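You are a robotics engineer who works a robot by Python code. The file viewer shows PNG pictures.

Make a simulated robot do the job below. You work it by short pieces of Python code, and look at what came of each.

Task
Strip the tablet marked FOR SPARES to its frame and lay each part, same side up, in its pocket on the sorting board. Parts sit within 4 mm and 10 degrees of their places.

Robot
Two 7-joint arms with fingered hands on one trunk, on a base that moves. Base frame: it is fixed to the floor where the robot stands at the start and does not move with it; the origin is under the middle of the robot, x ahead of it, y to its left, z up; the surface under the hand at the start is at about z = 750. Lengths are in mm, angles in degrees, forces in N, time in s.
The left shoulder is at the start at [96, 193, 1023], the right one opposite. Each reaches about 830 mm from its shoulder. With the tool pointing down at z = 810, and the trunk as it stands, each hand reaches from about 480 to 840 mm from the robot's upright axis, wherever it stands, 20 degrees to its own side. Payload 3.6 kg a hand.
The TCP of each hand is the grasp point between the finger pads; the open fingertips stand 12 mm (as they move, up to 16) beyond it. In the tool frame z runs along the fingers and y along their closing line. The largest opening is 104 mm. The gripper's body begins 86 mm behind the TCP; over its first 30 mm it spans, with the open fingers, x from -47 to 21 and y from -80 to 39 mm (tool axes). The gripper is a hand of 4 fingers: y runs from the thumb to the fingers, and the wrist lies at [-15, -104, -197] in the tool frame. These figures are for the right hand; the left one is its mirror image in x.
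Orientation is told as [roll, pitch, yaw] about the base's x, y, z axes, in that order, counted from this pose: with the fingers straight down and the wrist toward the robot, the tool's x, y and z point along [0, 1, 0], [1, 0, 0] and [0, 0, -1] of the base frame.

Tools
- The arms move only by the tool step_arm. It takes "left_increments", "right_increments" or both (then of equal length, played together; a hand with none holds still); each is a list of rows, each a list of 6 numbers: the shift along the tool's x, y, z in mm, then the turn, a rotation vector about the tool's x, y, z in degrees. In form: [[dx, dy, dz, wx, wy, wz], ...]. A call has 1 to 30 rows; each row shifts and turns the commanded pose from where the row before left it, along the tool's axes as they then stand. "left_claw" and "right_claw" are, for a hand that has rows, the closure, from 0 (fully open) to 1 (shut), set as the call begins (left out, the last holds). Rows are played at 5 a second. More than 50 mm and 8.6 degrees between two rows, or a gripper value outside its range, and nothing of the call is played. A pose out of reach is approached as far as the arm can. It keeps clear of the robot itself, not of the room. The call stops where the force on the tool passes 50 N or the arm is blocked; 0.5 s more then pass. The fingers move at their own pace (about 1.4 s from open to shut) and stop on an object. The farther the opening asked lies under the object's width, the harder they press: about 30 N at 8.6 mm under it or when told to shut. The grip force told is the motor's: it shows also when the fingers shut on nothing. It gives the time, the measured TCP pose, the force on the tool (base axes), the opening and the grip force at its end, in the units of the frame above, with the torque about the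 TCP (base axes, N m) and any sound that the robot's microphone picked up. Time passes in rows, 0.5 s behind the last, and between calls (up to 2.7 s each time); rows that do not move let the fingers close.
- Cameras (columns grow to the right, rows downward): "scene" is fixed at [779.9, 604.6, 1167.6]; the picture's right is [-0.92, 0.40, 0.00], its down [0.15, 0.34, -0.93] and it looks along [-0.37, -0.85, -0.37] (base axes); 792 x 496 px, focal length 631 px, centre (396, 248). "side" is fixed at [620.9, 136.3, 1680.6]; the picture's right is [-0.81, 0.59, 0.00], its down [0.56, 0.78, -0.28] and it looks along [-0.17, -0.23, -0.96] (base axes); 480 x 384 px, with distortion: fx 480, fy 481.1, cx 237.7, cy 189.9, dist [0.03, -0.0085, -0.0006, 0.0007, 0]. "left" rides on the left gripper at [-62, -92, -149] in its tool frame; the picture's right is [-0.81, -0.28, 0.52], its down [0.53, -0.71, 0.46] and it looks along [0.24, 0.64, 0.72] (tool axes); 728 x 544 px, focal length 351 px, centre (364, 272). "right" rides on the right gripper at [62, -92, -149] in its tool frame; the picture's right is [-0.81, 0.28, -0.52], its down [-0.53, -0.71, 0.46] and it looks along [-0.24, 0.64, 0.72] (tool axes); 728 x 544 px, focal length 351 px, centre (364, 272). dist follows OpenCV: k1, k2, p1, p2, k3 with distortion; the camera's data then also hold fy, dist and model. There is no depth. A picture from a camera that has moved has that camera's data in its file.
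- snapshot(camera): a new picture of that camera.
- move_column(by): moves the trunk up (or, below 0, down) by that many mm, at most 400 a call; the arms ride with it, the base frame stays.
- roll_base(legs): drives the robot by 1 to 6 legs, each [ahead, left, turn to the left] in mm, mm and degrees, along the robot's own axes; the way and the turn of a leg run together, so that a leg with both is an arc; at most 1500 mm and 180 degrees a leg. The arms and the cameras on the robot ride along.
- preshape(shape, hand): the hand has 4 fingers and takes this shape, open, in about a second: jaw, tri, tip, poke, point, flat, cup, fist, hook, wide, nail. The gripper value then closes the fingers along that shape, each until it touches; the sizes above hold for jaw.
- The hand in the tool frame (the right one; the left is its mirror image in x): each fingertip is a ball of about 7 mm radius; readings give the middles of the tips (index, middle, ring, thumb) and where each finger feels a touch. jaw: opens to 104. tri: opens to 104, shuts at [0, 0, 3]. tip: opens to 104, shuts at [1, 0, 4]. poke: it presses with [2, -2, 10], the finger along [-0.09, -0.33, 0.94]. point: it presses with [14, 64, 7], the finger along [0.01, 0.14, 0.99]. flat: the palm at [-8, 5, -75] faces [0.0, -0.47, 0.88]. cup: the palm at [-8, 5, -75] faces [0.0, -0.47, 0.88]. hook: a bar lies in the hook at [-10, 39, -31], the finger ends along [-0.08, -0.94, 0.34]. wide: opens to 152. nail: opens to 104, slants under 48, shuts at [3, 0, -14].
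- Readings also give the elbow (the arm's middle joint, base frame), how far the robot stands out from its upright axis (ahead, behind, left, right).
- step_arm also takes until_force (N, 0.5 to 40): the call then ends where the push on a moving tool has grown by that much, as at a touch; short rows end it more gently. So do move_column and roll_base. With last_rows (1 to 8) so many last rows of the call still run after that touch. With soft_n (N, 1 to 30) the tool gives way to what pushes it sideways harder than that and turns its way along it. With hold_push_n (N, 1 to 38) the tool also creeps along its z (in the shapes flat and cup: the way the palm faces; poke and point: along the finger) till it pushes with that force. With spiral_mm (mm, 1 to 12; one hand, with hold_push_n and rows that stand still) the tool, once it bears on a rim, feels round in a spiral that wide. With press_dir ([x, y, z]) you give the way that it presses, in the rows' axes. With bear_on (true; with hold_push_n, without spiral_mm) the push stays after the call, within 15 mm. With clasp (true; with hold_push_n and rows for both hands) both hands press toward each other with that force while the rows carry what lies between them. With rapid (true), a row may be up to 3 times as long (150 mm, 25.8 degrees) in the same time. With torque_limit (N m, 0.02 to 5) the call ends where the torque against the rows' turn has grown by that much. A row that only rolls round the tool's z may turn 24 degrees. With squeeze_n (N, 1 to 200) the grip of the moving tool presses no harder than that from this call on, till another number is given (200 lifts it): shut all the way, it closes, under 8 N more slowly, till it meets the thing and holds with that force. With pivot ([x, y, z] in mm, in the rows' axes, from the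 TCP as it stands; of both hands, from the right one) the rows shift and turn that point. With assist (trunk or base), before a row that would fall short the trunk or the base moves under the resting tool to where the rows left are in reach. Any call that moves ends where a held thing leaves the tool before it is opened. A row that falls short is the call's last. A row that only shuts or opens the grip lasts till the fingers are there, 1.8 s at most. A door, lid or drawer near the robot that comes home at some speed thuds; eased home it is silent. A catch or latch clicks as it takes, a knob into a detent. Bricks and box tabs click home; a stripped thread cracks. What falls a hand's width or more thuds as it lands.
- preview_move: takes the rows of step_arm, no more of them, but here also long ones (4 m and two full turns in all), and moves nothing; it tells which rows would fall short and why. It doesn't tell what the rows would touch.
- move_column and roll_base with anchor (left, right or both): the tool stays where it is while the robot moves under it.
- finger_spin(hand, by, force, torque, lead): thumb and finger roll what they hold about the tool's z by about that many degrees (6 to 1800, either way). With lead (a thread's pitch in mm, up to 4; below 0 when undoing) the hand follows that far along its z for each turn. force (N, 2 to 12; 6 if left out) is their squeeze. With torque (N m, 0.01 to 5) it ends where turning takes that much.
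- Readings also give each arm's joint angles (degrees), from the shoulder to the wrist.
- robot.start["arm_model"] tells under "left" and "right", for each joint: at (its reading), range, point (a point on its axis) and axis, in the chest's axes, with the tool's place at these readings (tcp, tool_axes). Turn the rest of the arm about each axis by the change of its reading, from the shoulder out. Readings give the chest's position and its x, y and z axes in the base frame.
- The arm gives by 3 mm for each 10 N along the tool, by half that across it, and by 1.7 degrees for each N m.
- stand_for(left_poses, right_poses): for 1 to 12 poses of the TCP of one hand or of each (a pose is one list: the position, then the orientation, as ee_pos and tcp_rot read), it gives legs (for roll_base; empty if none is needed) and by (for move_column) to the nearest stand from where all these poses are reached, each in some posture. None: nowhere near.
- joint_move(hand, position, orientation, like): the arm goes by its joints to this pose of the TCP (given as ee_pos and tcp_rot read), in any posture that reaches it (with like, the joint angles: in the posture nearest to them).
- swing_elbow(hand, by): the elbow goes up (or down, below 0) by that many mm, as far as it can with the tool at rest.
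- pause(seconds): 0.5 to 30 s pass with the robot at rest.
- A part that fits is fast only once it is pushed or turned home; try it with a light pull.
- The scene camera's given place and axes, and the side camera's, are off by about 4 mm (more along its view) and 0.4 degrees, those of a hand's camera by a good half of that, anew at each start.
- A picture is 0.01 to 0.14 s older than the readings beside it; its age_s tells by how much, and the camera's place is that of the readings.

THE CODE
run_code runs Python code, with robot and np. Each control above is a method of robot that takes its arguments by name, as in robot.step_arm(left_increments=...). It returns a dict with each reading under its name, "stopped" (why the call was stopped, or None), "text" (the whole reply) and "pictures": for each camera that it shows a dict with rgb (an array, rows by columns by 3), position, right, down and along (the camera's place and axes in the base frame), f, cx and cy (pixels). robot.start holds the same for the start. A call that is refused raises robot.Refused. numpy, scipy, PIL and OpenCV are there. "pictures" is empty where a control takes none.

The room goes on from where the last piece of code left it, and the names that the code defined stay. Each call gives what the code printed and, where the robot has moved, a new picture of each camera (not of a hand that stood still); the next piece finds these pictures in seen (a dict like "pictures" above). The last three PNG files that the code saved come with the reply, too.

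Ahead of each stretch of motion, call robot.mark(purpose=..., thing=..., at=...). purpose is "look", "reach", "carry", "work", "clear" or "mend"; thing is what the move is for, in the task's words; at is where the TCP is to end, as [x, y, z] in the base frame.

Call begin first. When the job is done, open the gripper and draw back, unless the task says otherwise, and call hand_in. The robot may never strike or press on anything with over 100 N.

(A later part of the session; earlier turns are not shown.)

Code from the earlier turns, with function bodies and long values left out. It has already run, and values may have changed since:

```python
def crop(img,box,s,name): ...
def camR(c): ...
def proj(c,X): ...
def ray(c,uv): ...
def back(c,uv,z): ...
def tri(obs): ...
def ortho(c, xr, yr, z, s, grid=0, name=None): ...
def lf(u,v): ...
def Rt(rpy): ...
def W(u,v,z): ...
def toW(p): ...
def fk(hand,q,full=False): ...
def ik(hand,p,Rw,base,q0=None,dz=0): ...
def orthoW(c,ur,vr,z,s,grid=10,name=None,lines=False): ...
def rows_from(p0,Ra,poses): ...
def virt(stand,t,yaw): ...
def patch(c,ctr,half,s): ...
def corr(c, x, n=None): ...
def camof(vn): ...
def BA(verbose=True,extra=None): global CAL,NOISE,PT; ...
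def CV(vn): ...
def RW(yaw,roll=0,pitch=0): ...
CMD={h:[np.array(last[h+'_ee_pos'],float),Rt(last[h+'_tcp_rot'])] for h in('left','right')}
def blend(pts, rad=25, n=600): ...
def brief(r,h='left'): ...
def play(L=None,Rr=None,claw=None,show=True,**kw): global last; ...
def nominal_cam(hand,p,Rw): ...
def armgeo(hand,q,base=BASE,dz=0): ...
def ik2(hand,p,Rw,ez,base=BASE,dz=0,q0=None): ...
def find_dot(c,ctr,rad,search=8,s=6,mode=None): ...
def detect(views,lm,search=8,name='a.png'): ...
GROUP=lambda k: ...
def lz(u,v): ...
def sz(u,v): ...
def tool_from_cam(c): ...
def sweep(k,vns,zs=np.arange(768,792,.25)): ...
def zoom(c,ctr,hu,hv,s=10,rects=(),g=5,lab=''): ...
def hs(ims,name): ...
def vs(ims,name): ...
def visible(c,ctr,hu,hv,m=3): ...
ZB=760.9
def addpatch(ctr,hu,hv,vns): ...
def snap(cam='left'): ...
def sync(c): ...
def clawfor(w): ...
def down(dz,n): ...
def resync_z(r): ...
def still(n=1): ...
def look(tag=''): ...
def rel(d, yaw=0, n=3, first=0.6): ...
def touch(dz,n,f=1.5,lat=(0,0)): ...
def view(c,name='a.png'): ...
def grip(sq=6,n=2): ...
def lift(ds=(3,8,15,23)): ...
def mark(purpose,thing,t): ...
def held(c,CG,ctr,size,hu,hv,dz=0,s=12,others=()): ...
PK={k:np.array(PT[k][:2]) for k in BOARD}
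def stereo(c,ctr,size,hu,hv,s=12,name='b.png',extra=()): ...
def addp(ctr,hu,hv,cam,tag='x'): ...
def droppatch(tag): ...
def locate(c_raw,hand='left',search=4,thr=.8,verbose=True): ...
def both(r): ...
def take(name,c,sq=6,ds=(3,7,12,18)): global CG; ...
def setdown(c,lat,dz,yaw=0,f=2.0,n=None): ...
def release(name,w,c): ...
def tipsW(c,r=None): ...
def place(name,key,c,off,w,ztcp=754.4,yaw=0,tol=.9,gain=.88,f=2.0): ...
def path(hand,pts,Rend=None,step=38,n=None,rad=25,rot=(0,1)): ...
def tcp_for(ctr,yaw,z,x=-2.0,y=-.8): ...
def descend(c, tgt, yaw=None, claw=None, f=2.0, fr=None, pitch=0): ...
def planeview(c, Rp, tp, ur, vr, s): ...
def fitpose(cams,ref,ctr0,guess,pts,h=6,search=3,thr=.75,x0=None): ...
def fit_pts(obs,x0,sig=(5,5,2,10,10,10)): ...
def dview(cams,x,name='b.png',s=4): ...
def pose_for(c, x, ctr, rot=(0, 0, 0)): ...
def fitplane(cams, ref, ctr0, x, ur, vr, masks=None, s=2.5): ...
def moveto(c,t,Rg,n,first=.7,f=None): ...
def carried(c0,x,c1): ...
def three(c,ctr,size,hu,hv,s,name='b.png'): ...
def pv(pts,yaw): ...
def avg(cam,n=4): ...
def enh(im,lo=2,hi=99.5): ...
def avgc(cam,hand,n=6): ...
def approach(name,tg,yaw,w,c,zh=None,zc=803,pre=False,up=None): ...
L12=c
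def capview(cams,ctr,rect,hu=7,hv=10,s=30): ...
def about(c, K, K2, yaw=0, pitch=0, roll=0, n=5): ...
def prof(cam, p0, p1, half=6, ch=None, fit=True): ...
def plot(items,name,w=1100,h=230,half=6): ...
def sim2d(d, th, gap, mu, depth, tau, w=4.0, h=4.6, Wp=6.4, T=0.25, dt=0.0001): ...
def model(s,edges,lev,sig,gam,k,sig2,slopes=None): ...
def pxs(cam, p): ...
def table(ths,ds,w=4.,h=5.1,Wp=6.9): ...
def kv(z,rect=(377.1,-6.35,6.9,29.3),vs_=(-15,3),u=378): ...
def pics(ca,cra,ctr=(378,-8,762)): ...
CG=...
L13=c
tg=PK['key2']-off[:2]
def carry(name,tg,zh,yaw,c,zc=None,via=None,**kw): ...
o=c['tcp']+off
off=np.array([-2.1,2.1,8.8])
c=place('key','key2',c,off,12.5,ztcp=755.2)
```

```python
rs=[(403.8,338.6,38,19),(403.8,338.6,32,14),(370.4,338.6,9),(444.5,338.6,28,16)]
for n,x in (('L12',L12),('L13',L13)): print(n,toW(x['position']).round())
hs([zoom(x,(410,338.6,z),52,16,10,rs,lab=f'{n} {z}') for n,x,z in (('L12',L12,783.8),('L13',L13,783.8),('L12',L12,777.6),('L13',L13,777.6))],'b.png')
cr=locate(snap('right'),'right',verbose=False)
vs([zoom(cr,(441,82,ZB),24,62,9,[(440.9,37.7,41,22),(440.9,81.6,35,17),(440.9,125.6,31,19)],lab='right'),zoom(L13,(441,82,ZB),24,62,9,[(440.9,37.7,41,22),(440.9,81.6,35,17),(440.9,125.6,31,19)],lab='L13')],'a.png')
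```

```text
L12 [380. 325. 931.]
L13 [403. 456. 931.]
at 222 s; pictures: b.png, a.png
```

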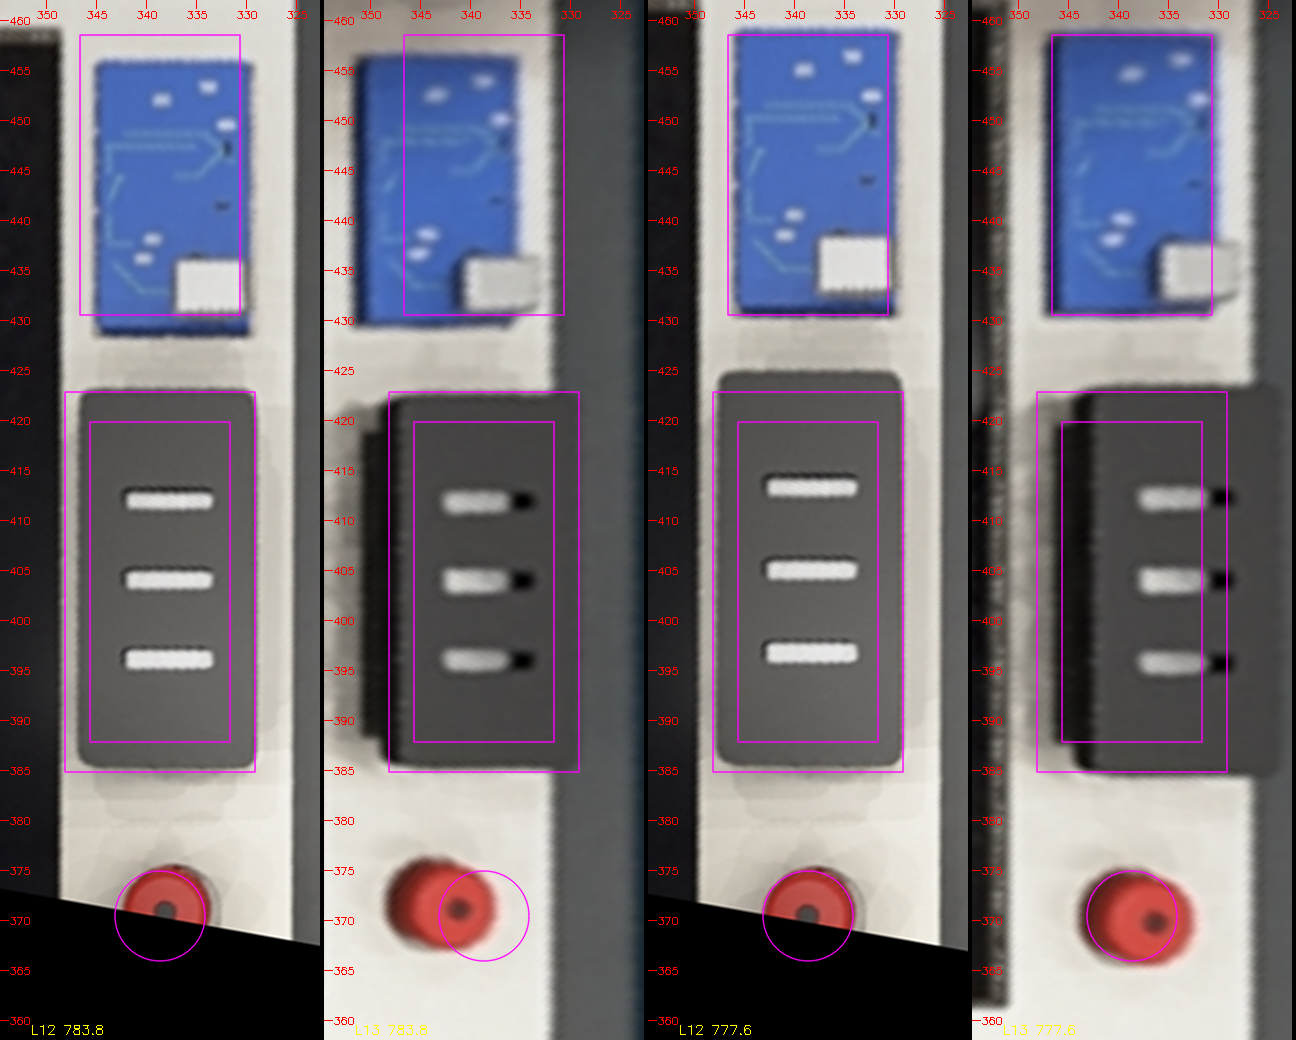

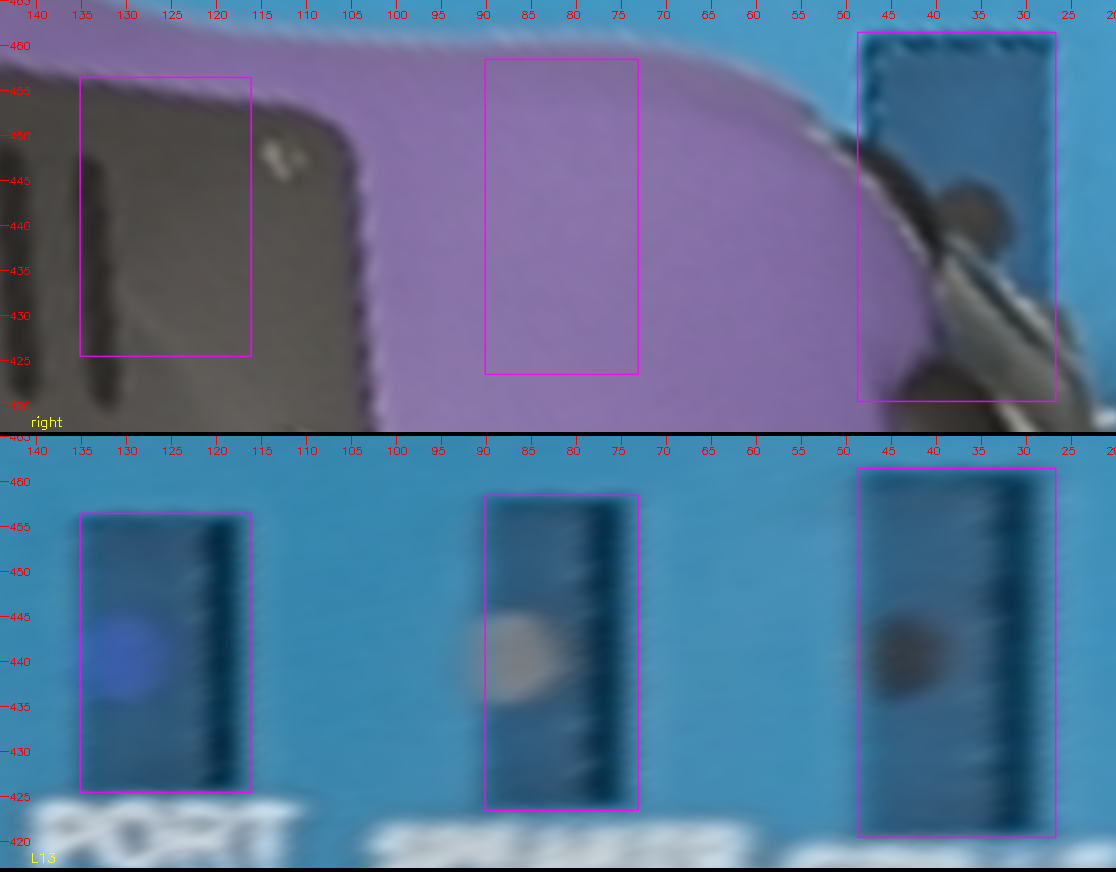

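```python
def approach(name,tg,yaw,w,c,zh=None,zc=803,up=22):
    sync(c);zh=zh or tg[2]+12;mark('reach',name,tg)
    p=toW(CMD['left'][0])
    d=np.array(tg[:2])-p[:2];dist=np.linalg.norm(d);d/=dist
    Lp=path('left',[W(p[0],p[1],p[2]+up),W(*(p[:2]+d*min(70,dist*.4)),zc),W(tg[0]-8*d[0],tg[1]-8*d[1],zc+2),W(*tg[:2],zh+6),W(*tg[:2],zh)],RW(yaw),rad=25,rot=(.08,.92))
    t=robot.preview_move(left_increments=rows_from(*CMD['left'],Lp))['text'].split('\n')[0]
    if 'every row' not in t: print(t);raise RuntimeError('reach')
    r=play(Lp,claw=None if w is None else clawfor(w));print(r['left_joint angles'],toW(r['left_elbow']).round())
    return look('hover '+name)
tg=tcp_for((403.8,338.1),-88,774.2,x=-1,y=-.6);print(tg)
c=approach('grille',tg,-88,None,c,zh=786,zc=800)
print(tipsW(c))
hs([zoom(c,(403.8,338.1,783.8),26,24,14,[(403.8,338.1,38,18)])],'b.png');view(c)
```

```text
(np.float64(404.8203305250406), np.float64(337.5352650004911), 774.2)
t 225.4 tcpW [403.8 337.5 787.5] cmdW [404.8 337.5 786. ] rot [-0.4, 0.0, -129.0] F [-0.   0.5  0.8] w 13.2 grip 0.0 tips [-3.1, 14.4, -12.7] [-3.4, -15.3, -15.1] stop None
   > left joints allow a turn about the tool's z of: [120.0, -200.0]
[121.6, 61.8, -91.7, 89.7, 122.2, -67.4, -68.2] [ 154.  554. 1014.]
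locate: 28 patches rms 0.07 shift [1.25 1.26 0.01] TCP [404.53 338.11 786.98] rpy [-0.31, -0.13, -88.05] cmd [404.82 337.54 786.  ]
[array([402. , 323.6, 799.7]), array([400.7, 353.3, 802.1])]
at 225 s; pictures: scene, left, side, b.png, a.png
```

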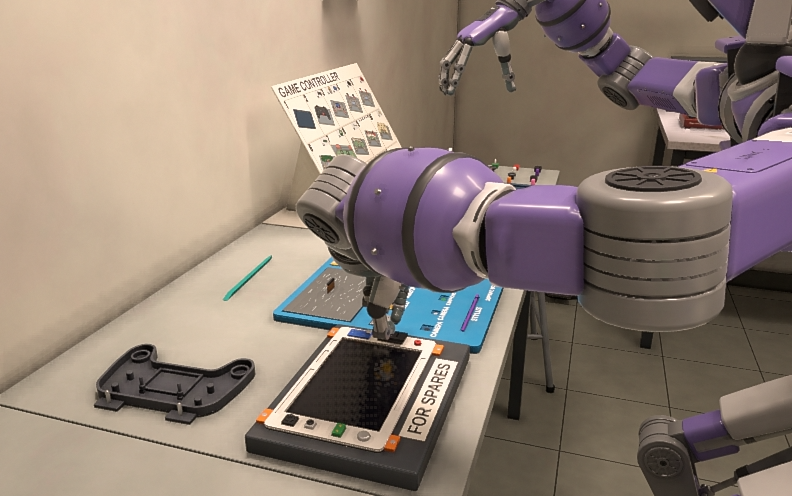

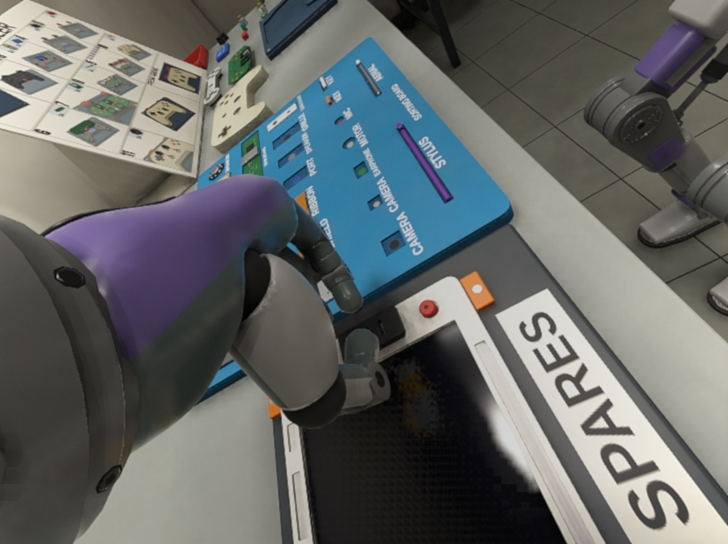

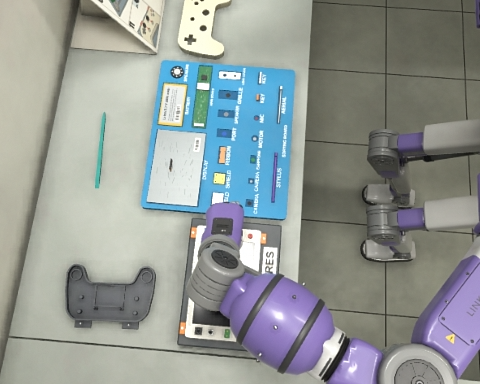

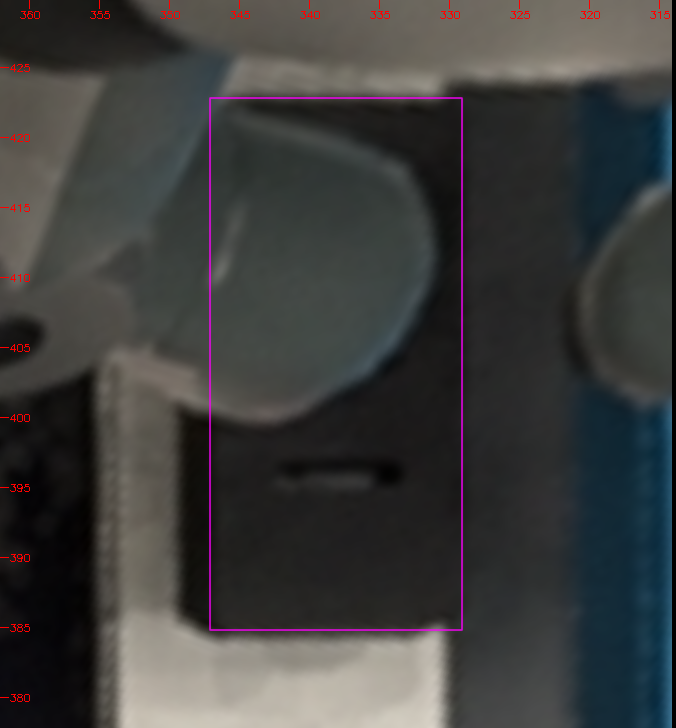

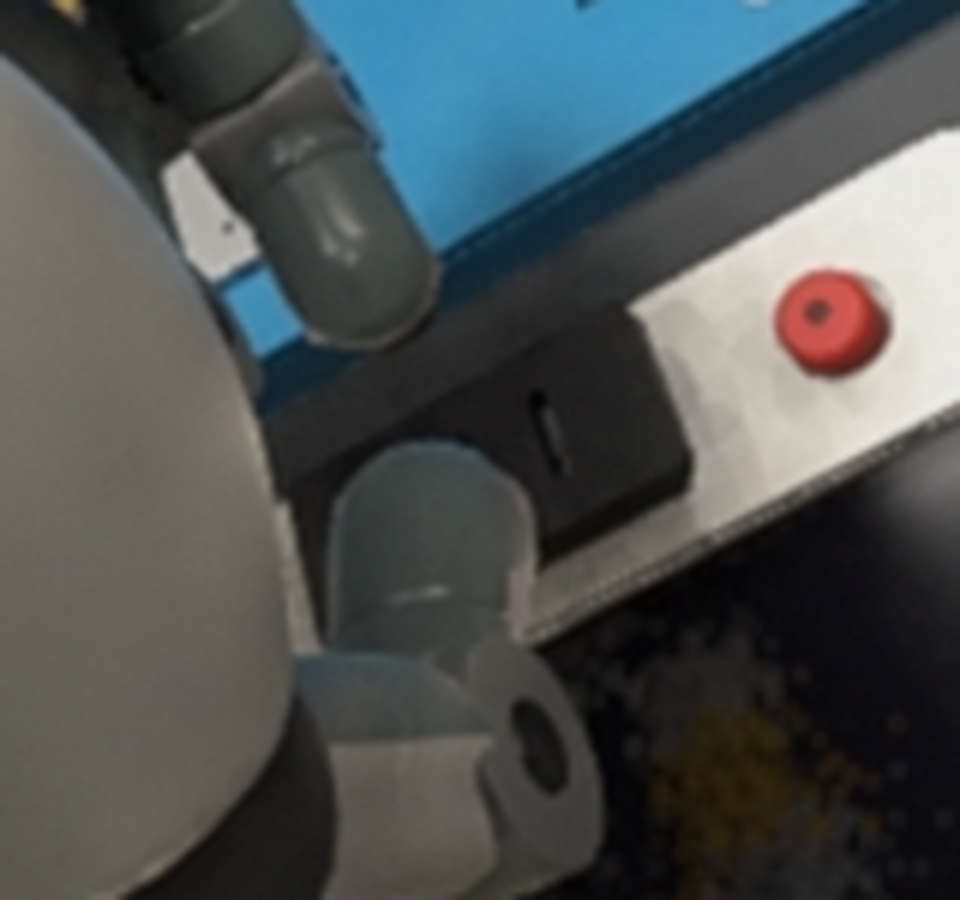

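```python
r=descend(c,(404.8,337.7,774.0),-88,claw=clawfor(22))
c=look('down');print(tipsW(c))
hs([zoom(c,(403.8,338.1,783.8),26,24,14,[(403.8,338.1,38,18)])],'b.png');view(c)
```

```text
t 226.9 tcpW [405.5 336.6 775.6] cmdW [405.  337.3 773.6] rot [0.2, 0.1, -129.0] F [ 0.3 -0.  -0.5] w 20.1 grip 0.2 tips [-2.2, 18.5, -12.8] [-3.3, -18.7, -15.3] stop None
   > left joints allow a turn about the tool's z of: [130.0, -200.0]
locate: 26 patches rms 0.08 shift [ 0.87  0.64 -0.42] TCP [405.1  337.87 774.44] rpy [0.19, 0.02, -88.06] cmd [405.   337.3  773.61]
[array([403.5, 319.3, 787.2]), array([401.1, 356.4, 789.7])]
at 227 s; pictures: scene, left, side, b.png, a.png
```

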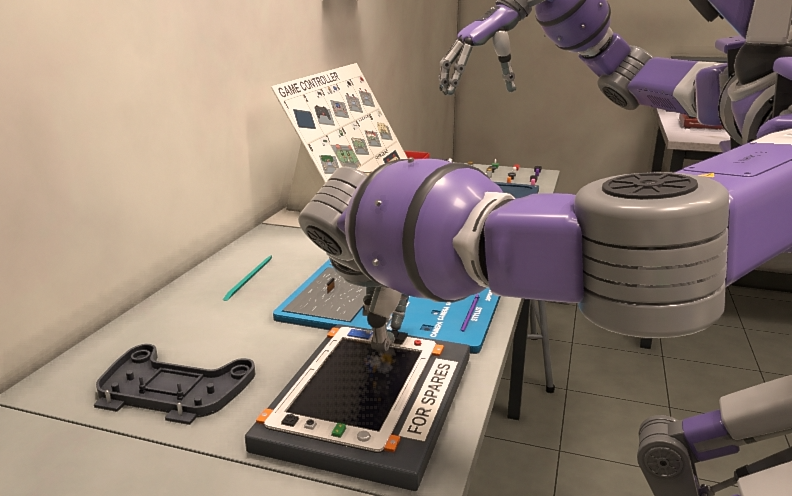

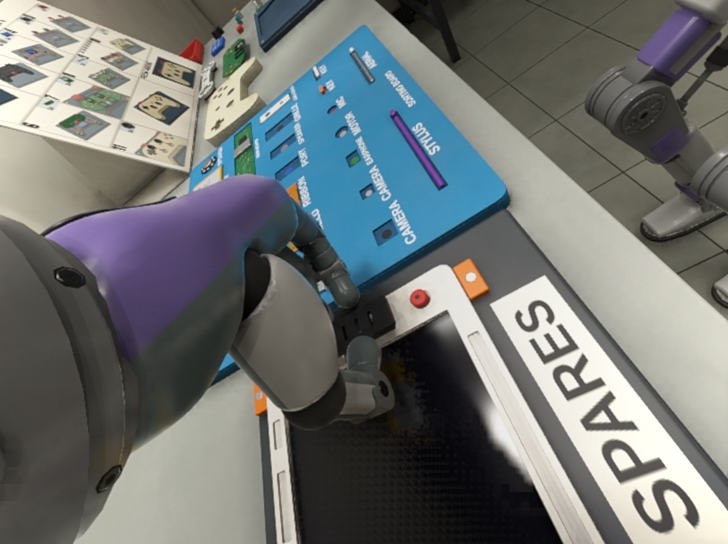

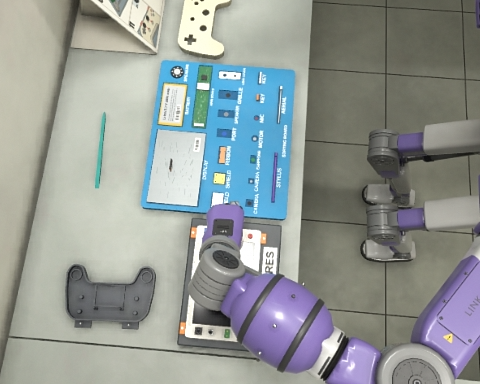

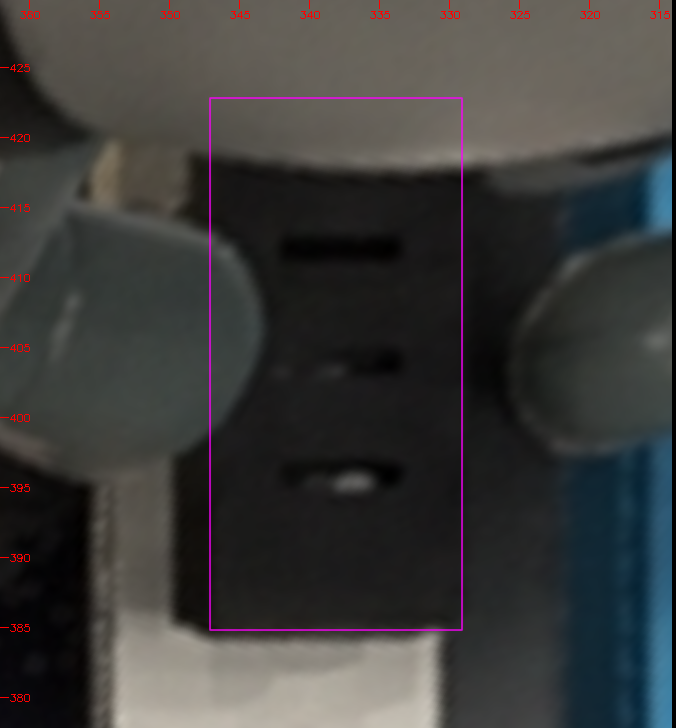

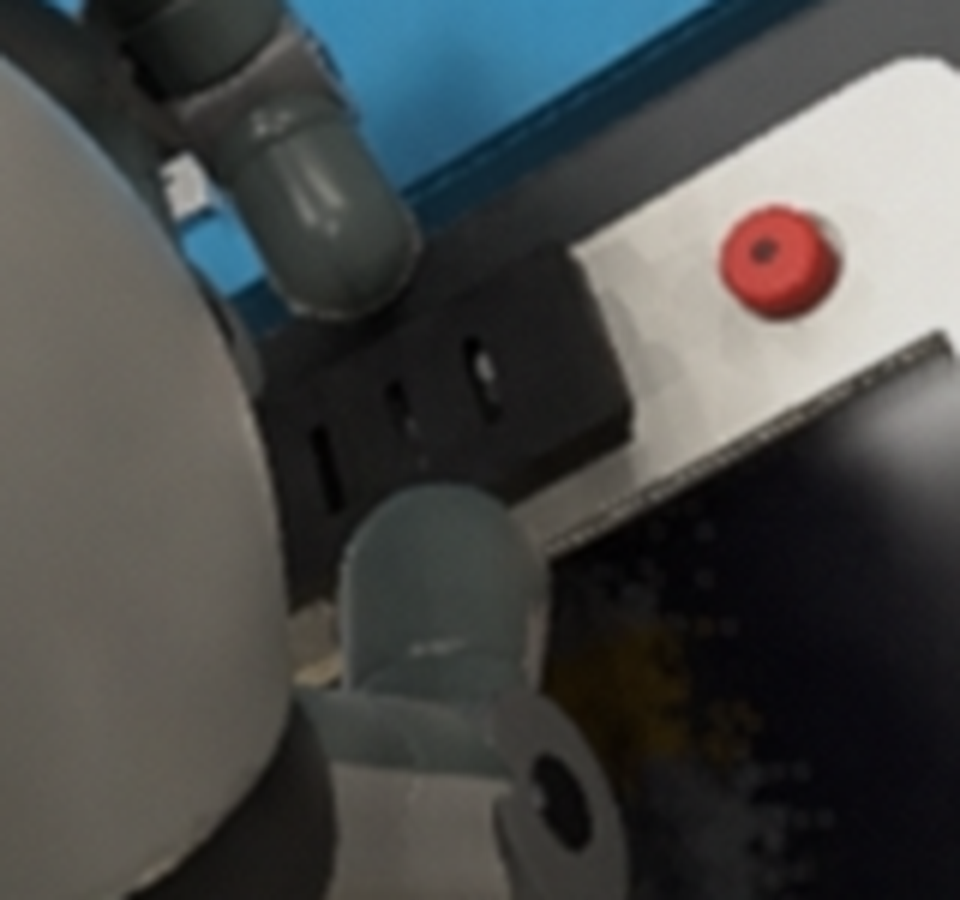

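```python
c=take('grille',c,sq=6.5,ds=(3,8,14,20))
o=np.array([403.8,338.1,783.8])+c['tcp']-CG['tcp'];print(o)
sc=corr(snap('scene'),CAL['scene'])
hs([zoom(c,o,26,22,14,[(o[0],o[1],38,18)]),zoom(sc,o,26,22,14,[(o[0],o[1],38,18)])],'b.png');view(c)
```

```text
t 228.2 tcpW [405.5 336.6 776. ] cmdW [405.  337.3 773.6] rot [0.2, 0.2, -129.1] F [ 0.3 -0.4  1.9] w 12.6 grip 6.7 tips [-3.3, 14.4, -13.1] [-3.1, -14.3, -15.2] stop None
   > left_mean force: [-0.62, -0.29, 0.47]
   > left_touch: [[0.4, 9.1, -8.2], -, -, [0.3, -8.4, -8.3]]
   > left joints allow a turn about the tool's z of: [130.0, -200.0]
locate: 27 patches rms 0.08 shift [ 0.9   0.69 -0.41] TCP [405.   337.78 774.79] rpy [0.19, 0.05, -88.07] cmd [405.   337.3  773.61]
t 229.6 tcpW [402.9 337.9 794.9] cmdW [405.  337.3 793.6] rot [0.2, 0.1, -129.0] F [-0.1  0.6  0.7] w 12.0 grip 6.8 tips [-4.0, 12.8, -13.2] [-1.9, -14.8, -15.6] stop None
   > left_touch: [[0.4, 7.8, -6.6], -, -, [-0.1, -10.5, -8.3]]
   > left joints allow a turn about the tool's z of: [130.0, -200.0]
   > heard: pop
locate: 30 patches rms 0.07 shift [0.61 1.13 0.89] TCP [403.94 337.67 793.51] rpy [0.17, 0.04, -88.06] cmd [405.   337.3  793.61]
[402.73662943 337.99435072 802.51231622]
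at 230 s; pictures: scene, left, side, b.png, a.png
```

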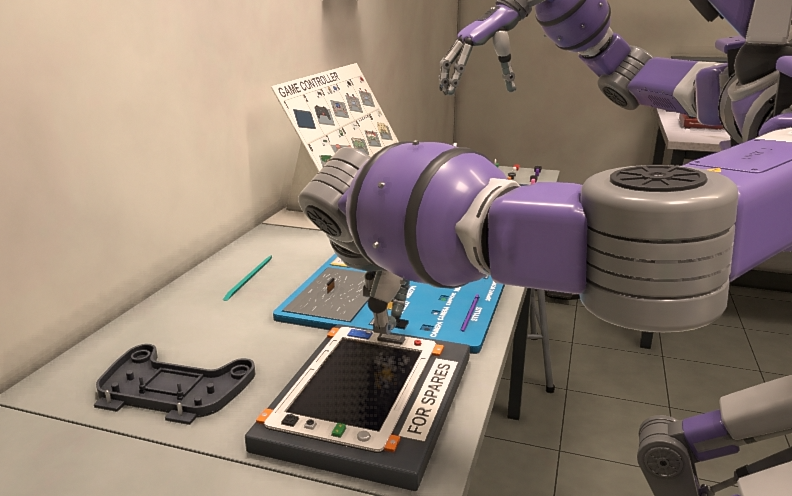

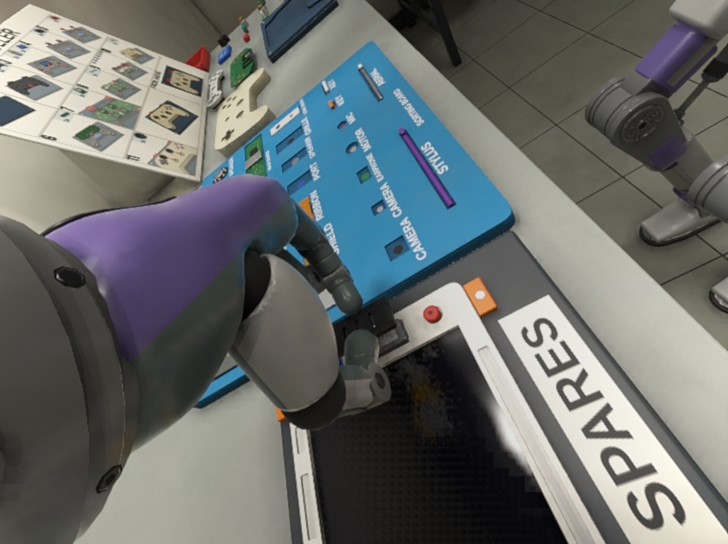

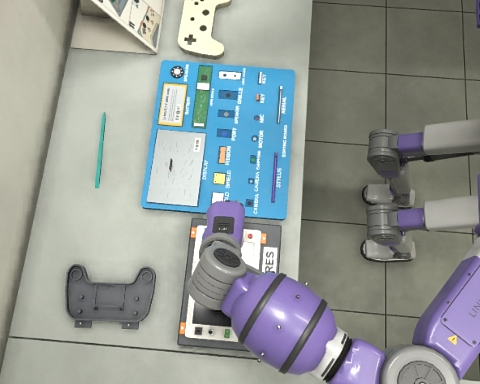

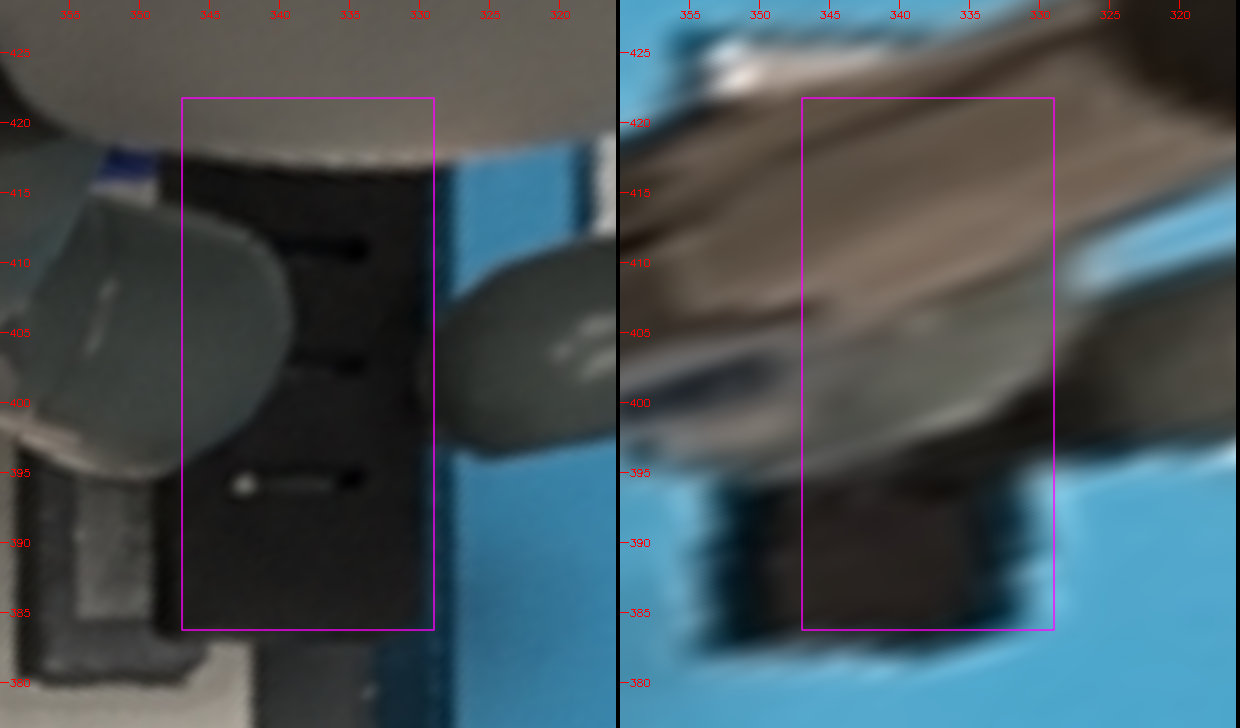

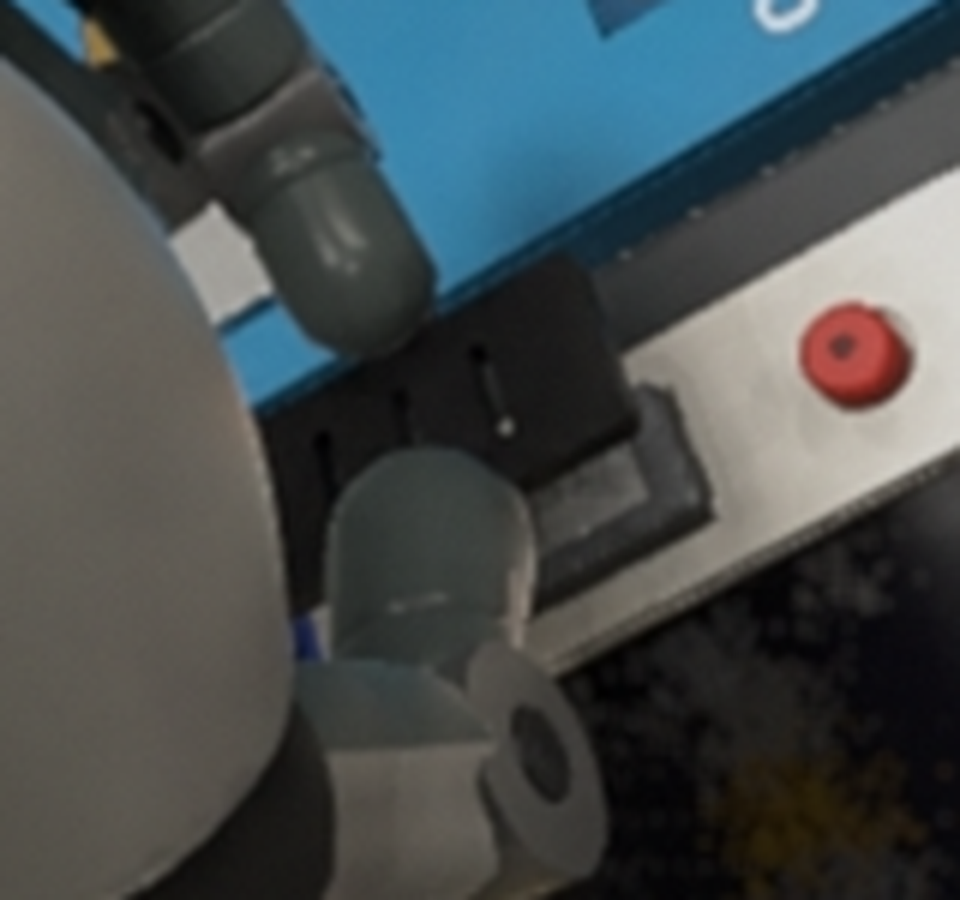

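```python
off=np.array([-1.2,.2,8.2]);tg=PK['grille']-off[:2]
c=carry('grille',tg,759.5,-88,c,squeeze_n=5)
o=c['tcp']+off
cr=stereo(c,o,(38,18),26,20,14);view(c)
```

```text
t 232.7 tcpW [443.7  37.6 760.4] cmdW [442.1  37.5 759.5] rot [0.2, 0.1, -129.0] F [-0.  -0.1 -0.9] w 11.8 grip 4.7 tips [-4.0, 12.8, -13.2] [-1.5, -16.2, -14.3] stop None
   > left_touch: [[0.4, 7.3, -6.7], -, -, [1.8, -11.1, -7.1]]
   > left joints allow a turn about the tool's z of: [50.0, -180.0]
locate: 16 patches rms 0.12 shift [ 1.72  0.76 -1.27] TCP [443.86  37.53 759.45] rpy [0.06, 0.09, -88.12] cmd [442.08  37.51 759.5 ]
slopes L [ 0.45 -0.66] R [0.39 0.5 ] ctr [442.66  37.73 767.65]
at 233 s; pictures: scene, left, side, b.png, a.png
```

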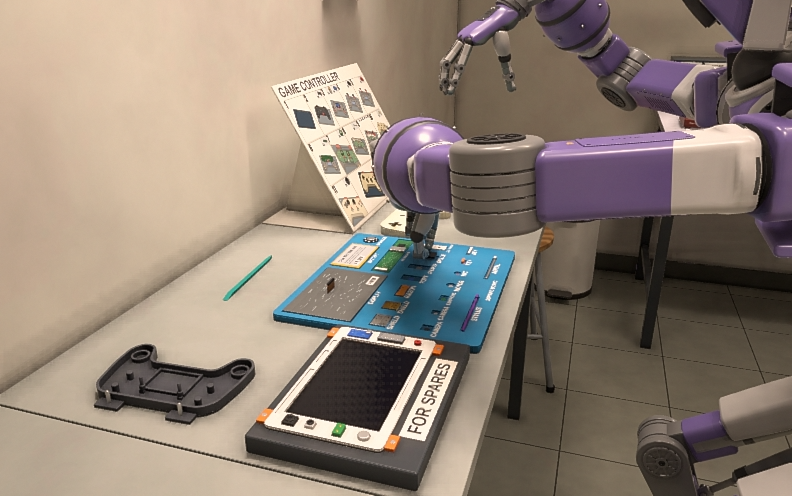

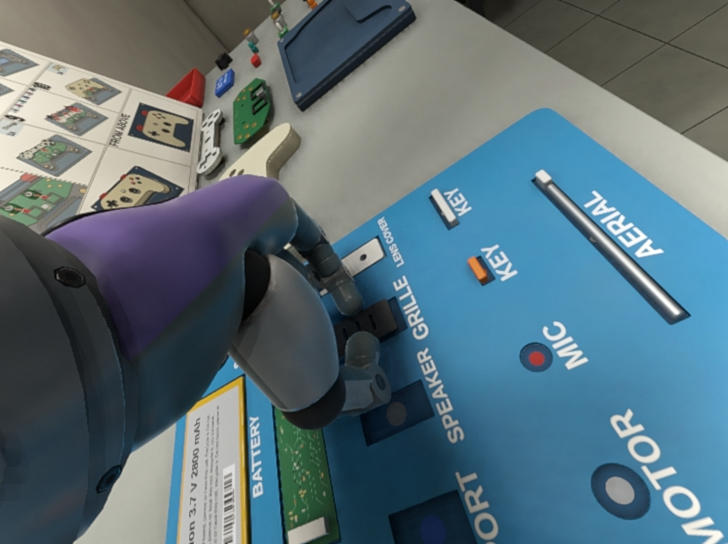

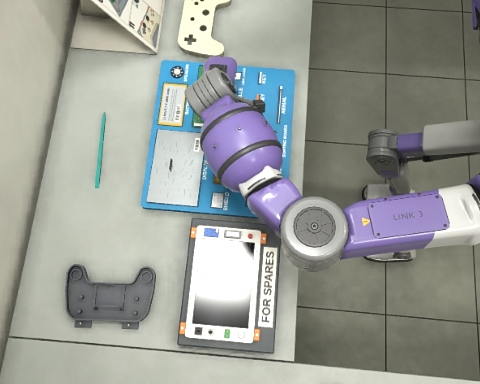

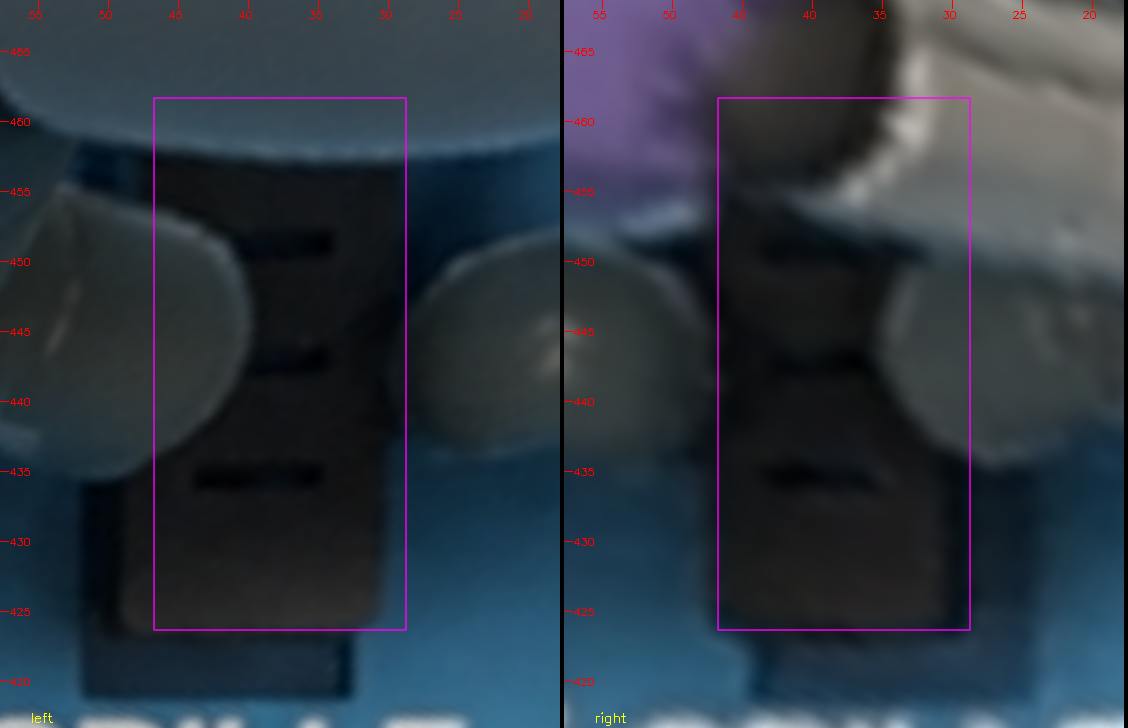

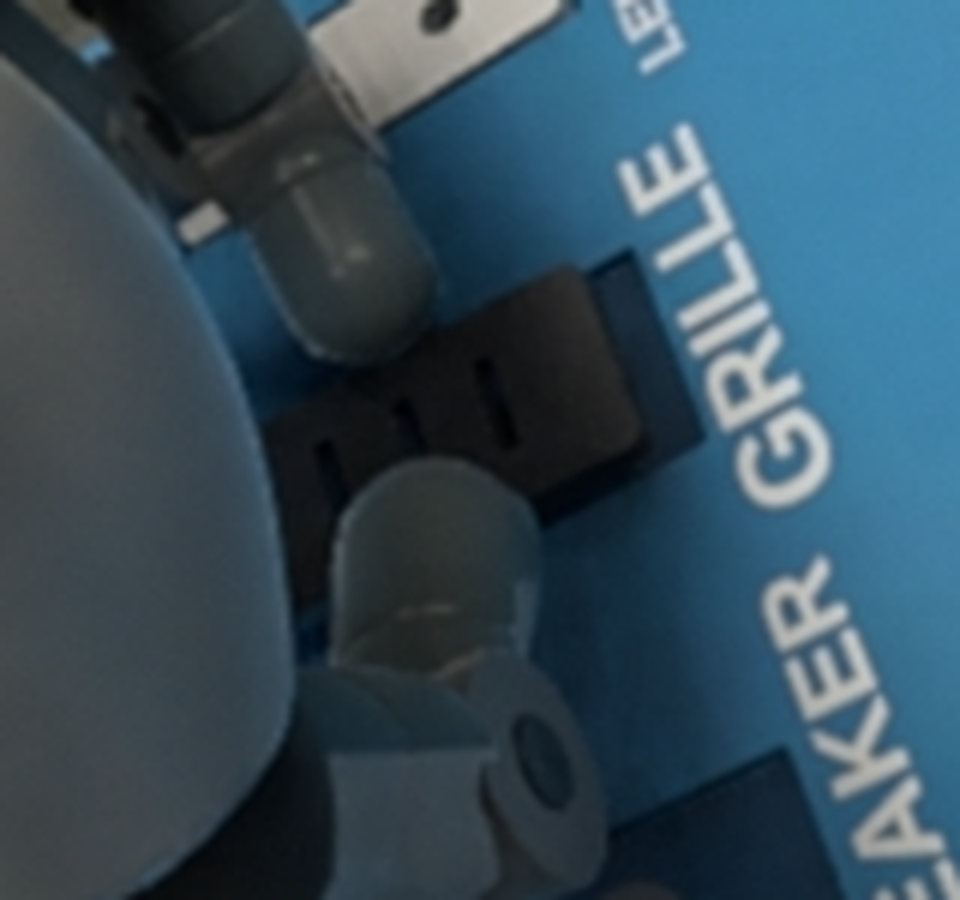

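```python
off=np.array([-1.05,1.3,8.2])
mark('carry','grille',(*(PK['grille']-off[:2]),754.5))
c=place('grille','grille',c,off,17.5,ztcp=754.5,yaw=1.2,gain=1.0)
cr=stereo(c,(*PK['grille'],761.1),(38,18),26,20,14);view(c)
```

```text
t 234.4 tcpW [440.9  37.4 756.2] cmdW [440.1  36.4 754.2] rot [0.3, 0.0, -127.9] F [-0.1 -0.5 -0.2] w 11.7 grip 5.1 tips [-4.0, 12.8, -13.2] [-1.9, -15.7, -15.8] stop None
   > left_touch: [[1.1, 8.2, -6.8], -, -, [1.2, -9.8, -7.3]]
   > left joints allow a turn about the tool's z of: [60.0, -180.0]
locate: 16 patches rms 0.14 shift [ 1.22  0.69 -0.86] TCP [441.42  36.75 755.52] rpy [0.11, -0.04, -86.85] cmd [440.14  36.39 754.15]
err [-0.5   0.33]
t 235.5 tcpW [440.8  37.4 756.1] cmdW [440.1  36.4 754.2] rot [0.2, 0.0, -127.9] F [0.4 1.  0.2] w 17.8 grip 0.2 tips [-2.1, 17.2, -13.4] [-1.8, -17.4, -15.2] stop None
   > left_mean force: [-0.16, -0.07, -0.05]
   > left joints allow a turn about the tool's z of: [60.0, -180.0]
locate: 16 patches rms 0.15 shift [ 1.15  0.78 -0.95] TCP [441.3   36.78 755.37] rpy [0.06, -0.03, -86.84] cmd [440.14  36.39 754.15]
slopes L [ 0.47 -0.64] R [0.37 0.49] ctr [440.88  37.71 761.1 ]
at 236 s; pictures: scene, left, side, b.png, a.png
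```

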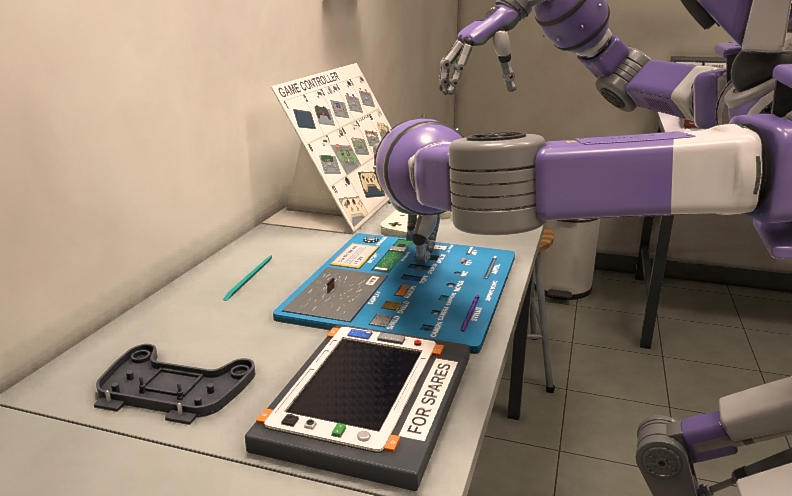

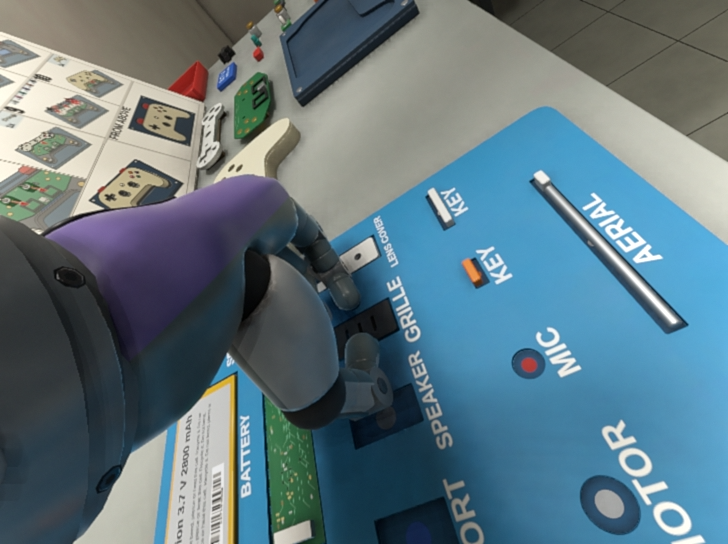

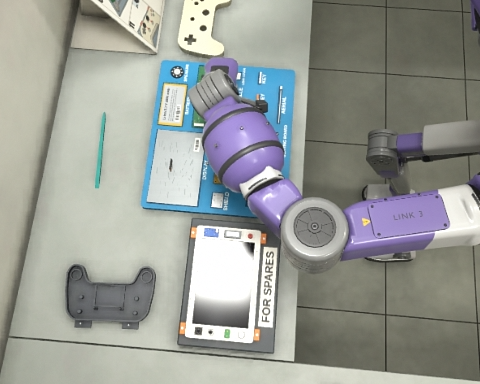

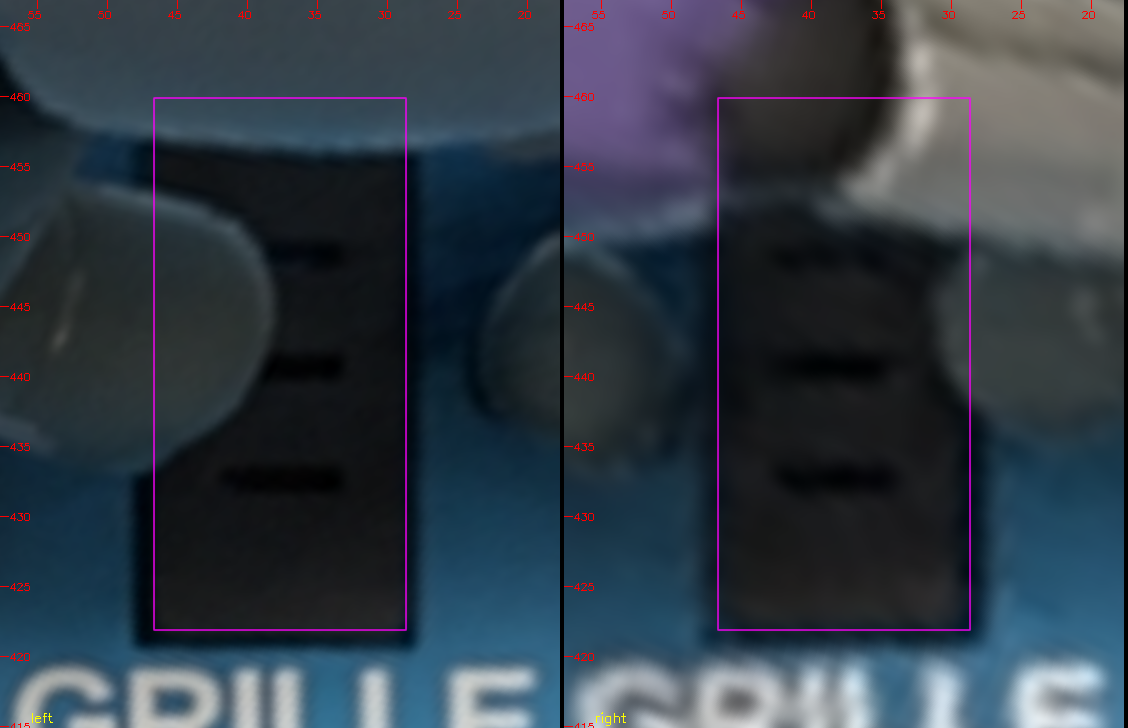

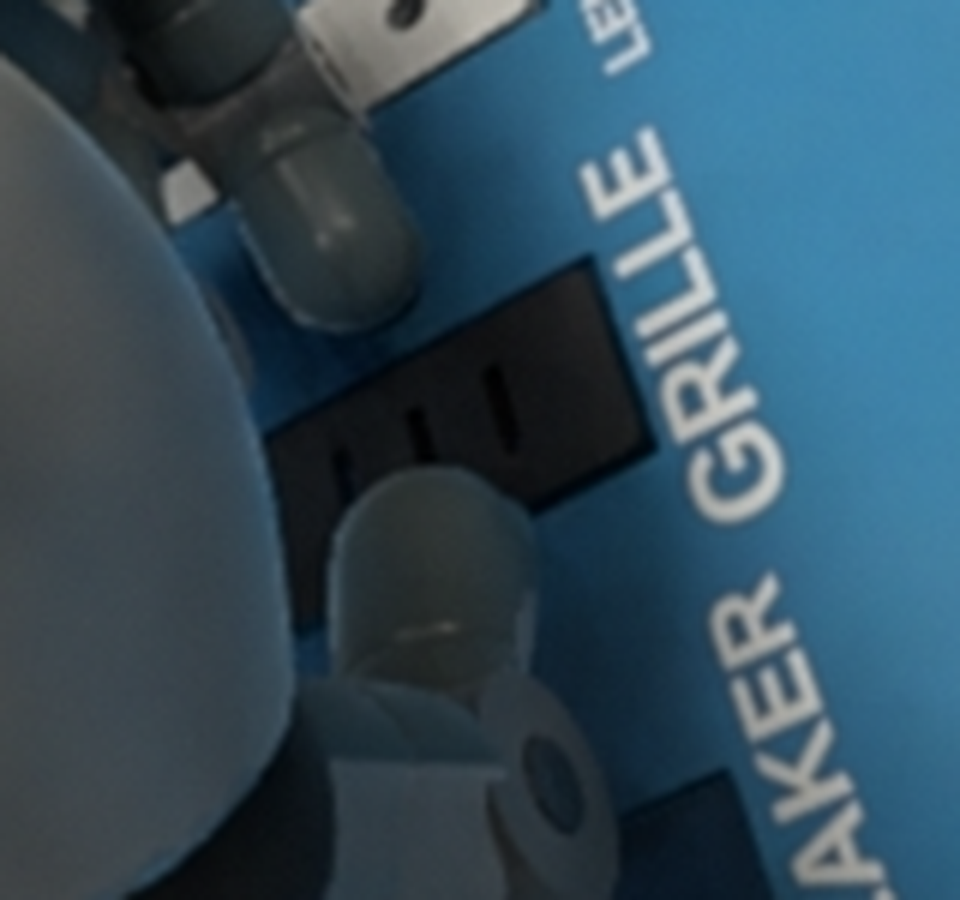

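```python
tg=tcp_for((403.8,338.1),-87,771.2,x=-.3,y=-.6);print(tg)
c=approach('speaker',tg,-87,None,c,zh=782,zc=798)
print(tipsW(c))
hs([zoom(c,(403.8,338.1,780.8),24,22,14,[(403.8,338.1,32,14)])],'b.png');view(c)
```

```text
(np.float64(404.13099043417213), np.float64(337.51652306602017), 771.2)
t 238.4 tcpW [403.1 336.2 783.3] cmdW [404.1 337.5 782. ] rot [0.2, 0.0, -127.9] F [ 0.2 -0.9  0. ] w 18.4 grip 0.0 tips [-2.8, 16.1, -13.8] [-1.8, -17.4, -15.2] stop None
   > left joints allow a turn about the tool's z of: [130.0, -200.0]
[120.0, 62.8, -89.1, 91.6, 120.2, -66.8, -65.8] [ 146.  560. 1004.]
locate: 26 patches rms 0.06 shift [ 0.21  0.22 -0.7 ] TCP [403.1  336.79 782.42] rpy [0.08, -0.02, -86.78] cmd [404.13 337.52 782.  ]
[array([401.2, 320.6, 796.2]), array([400.3, 354.1, 797.6])]
at 238 s; pictures: scene, left, side, b.png, a.png
```

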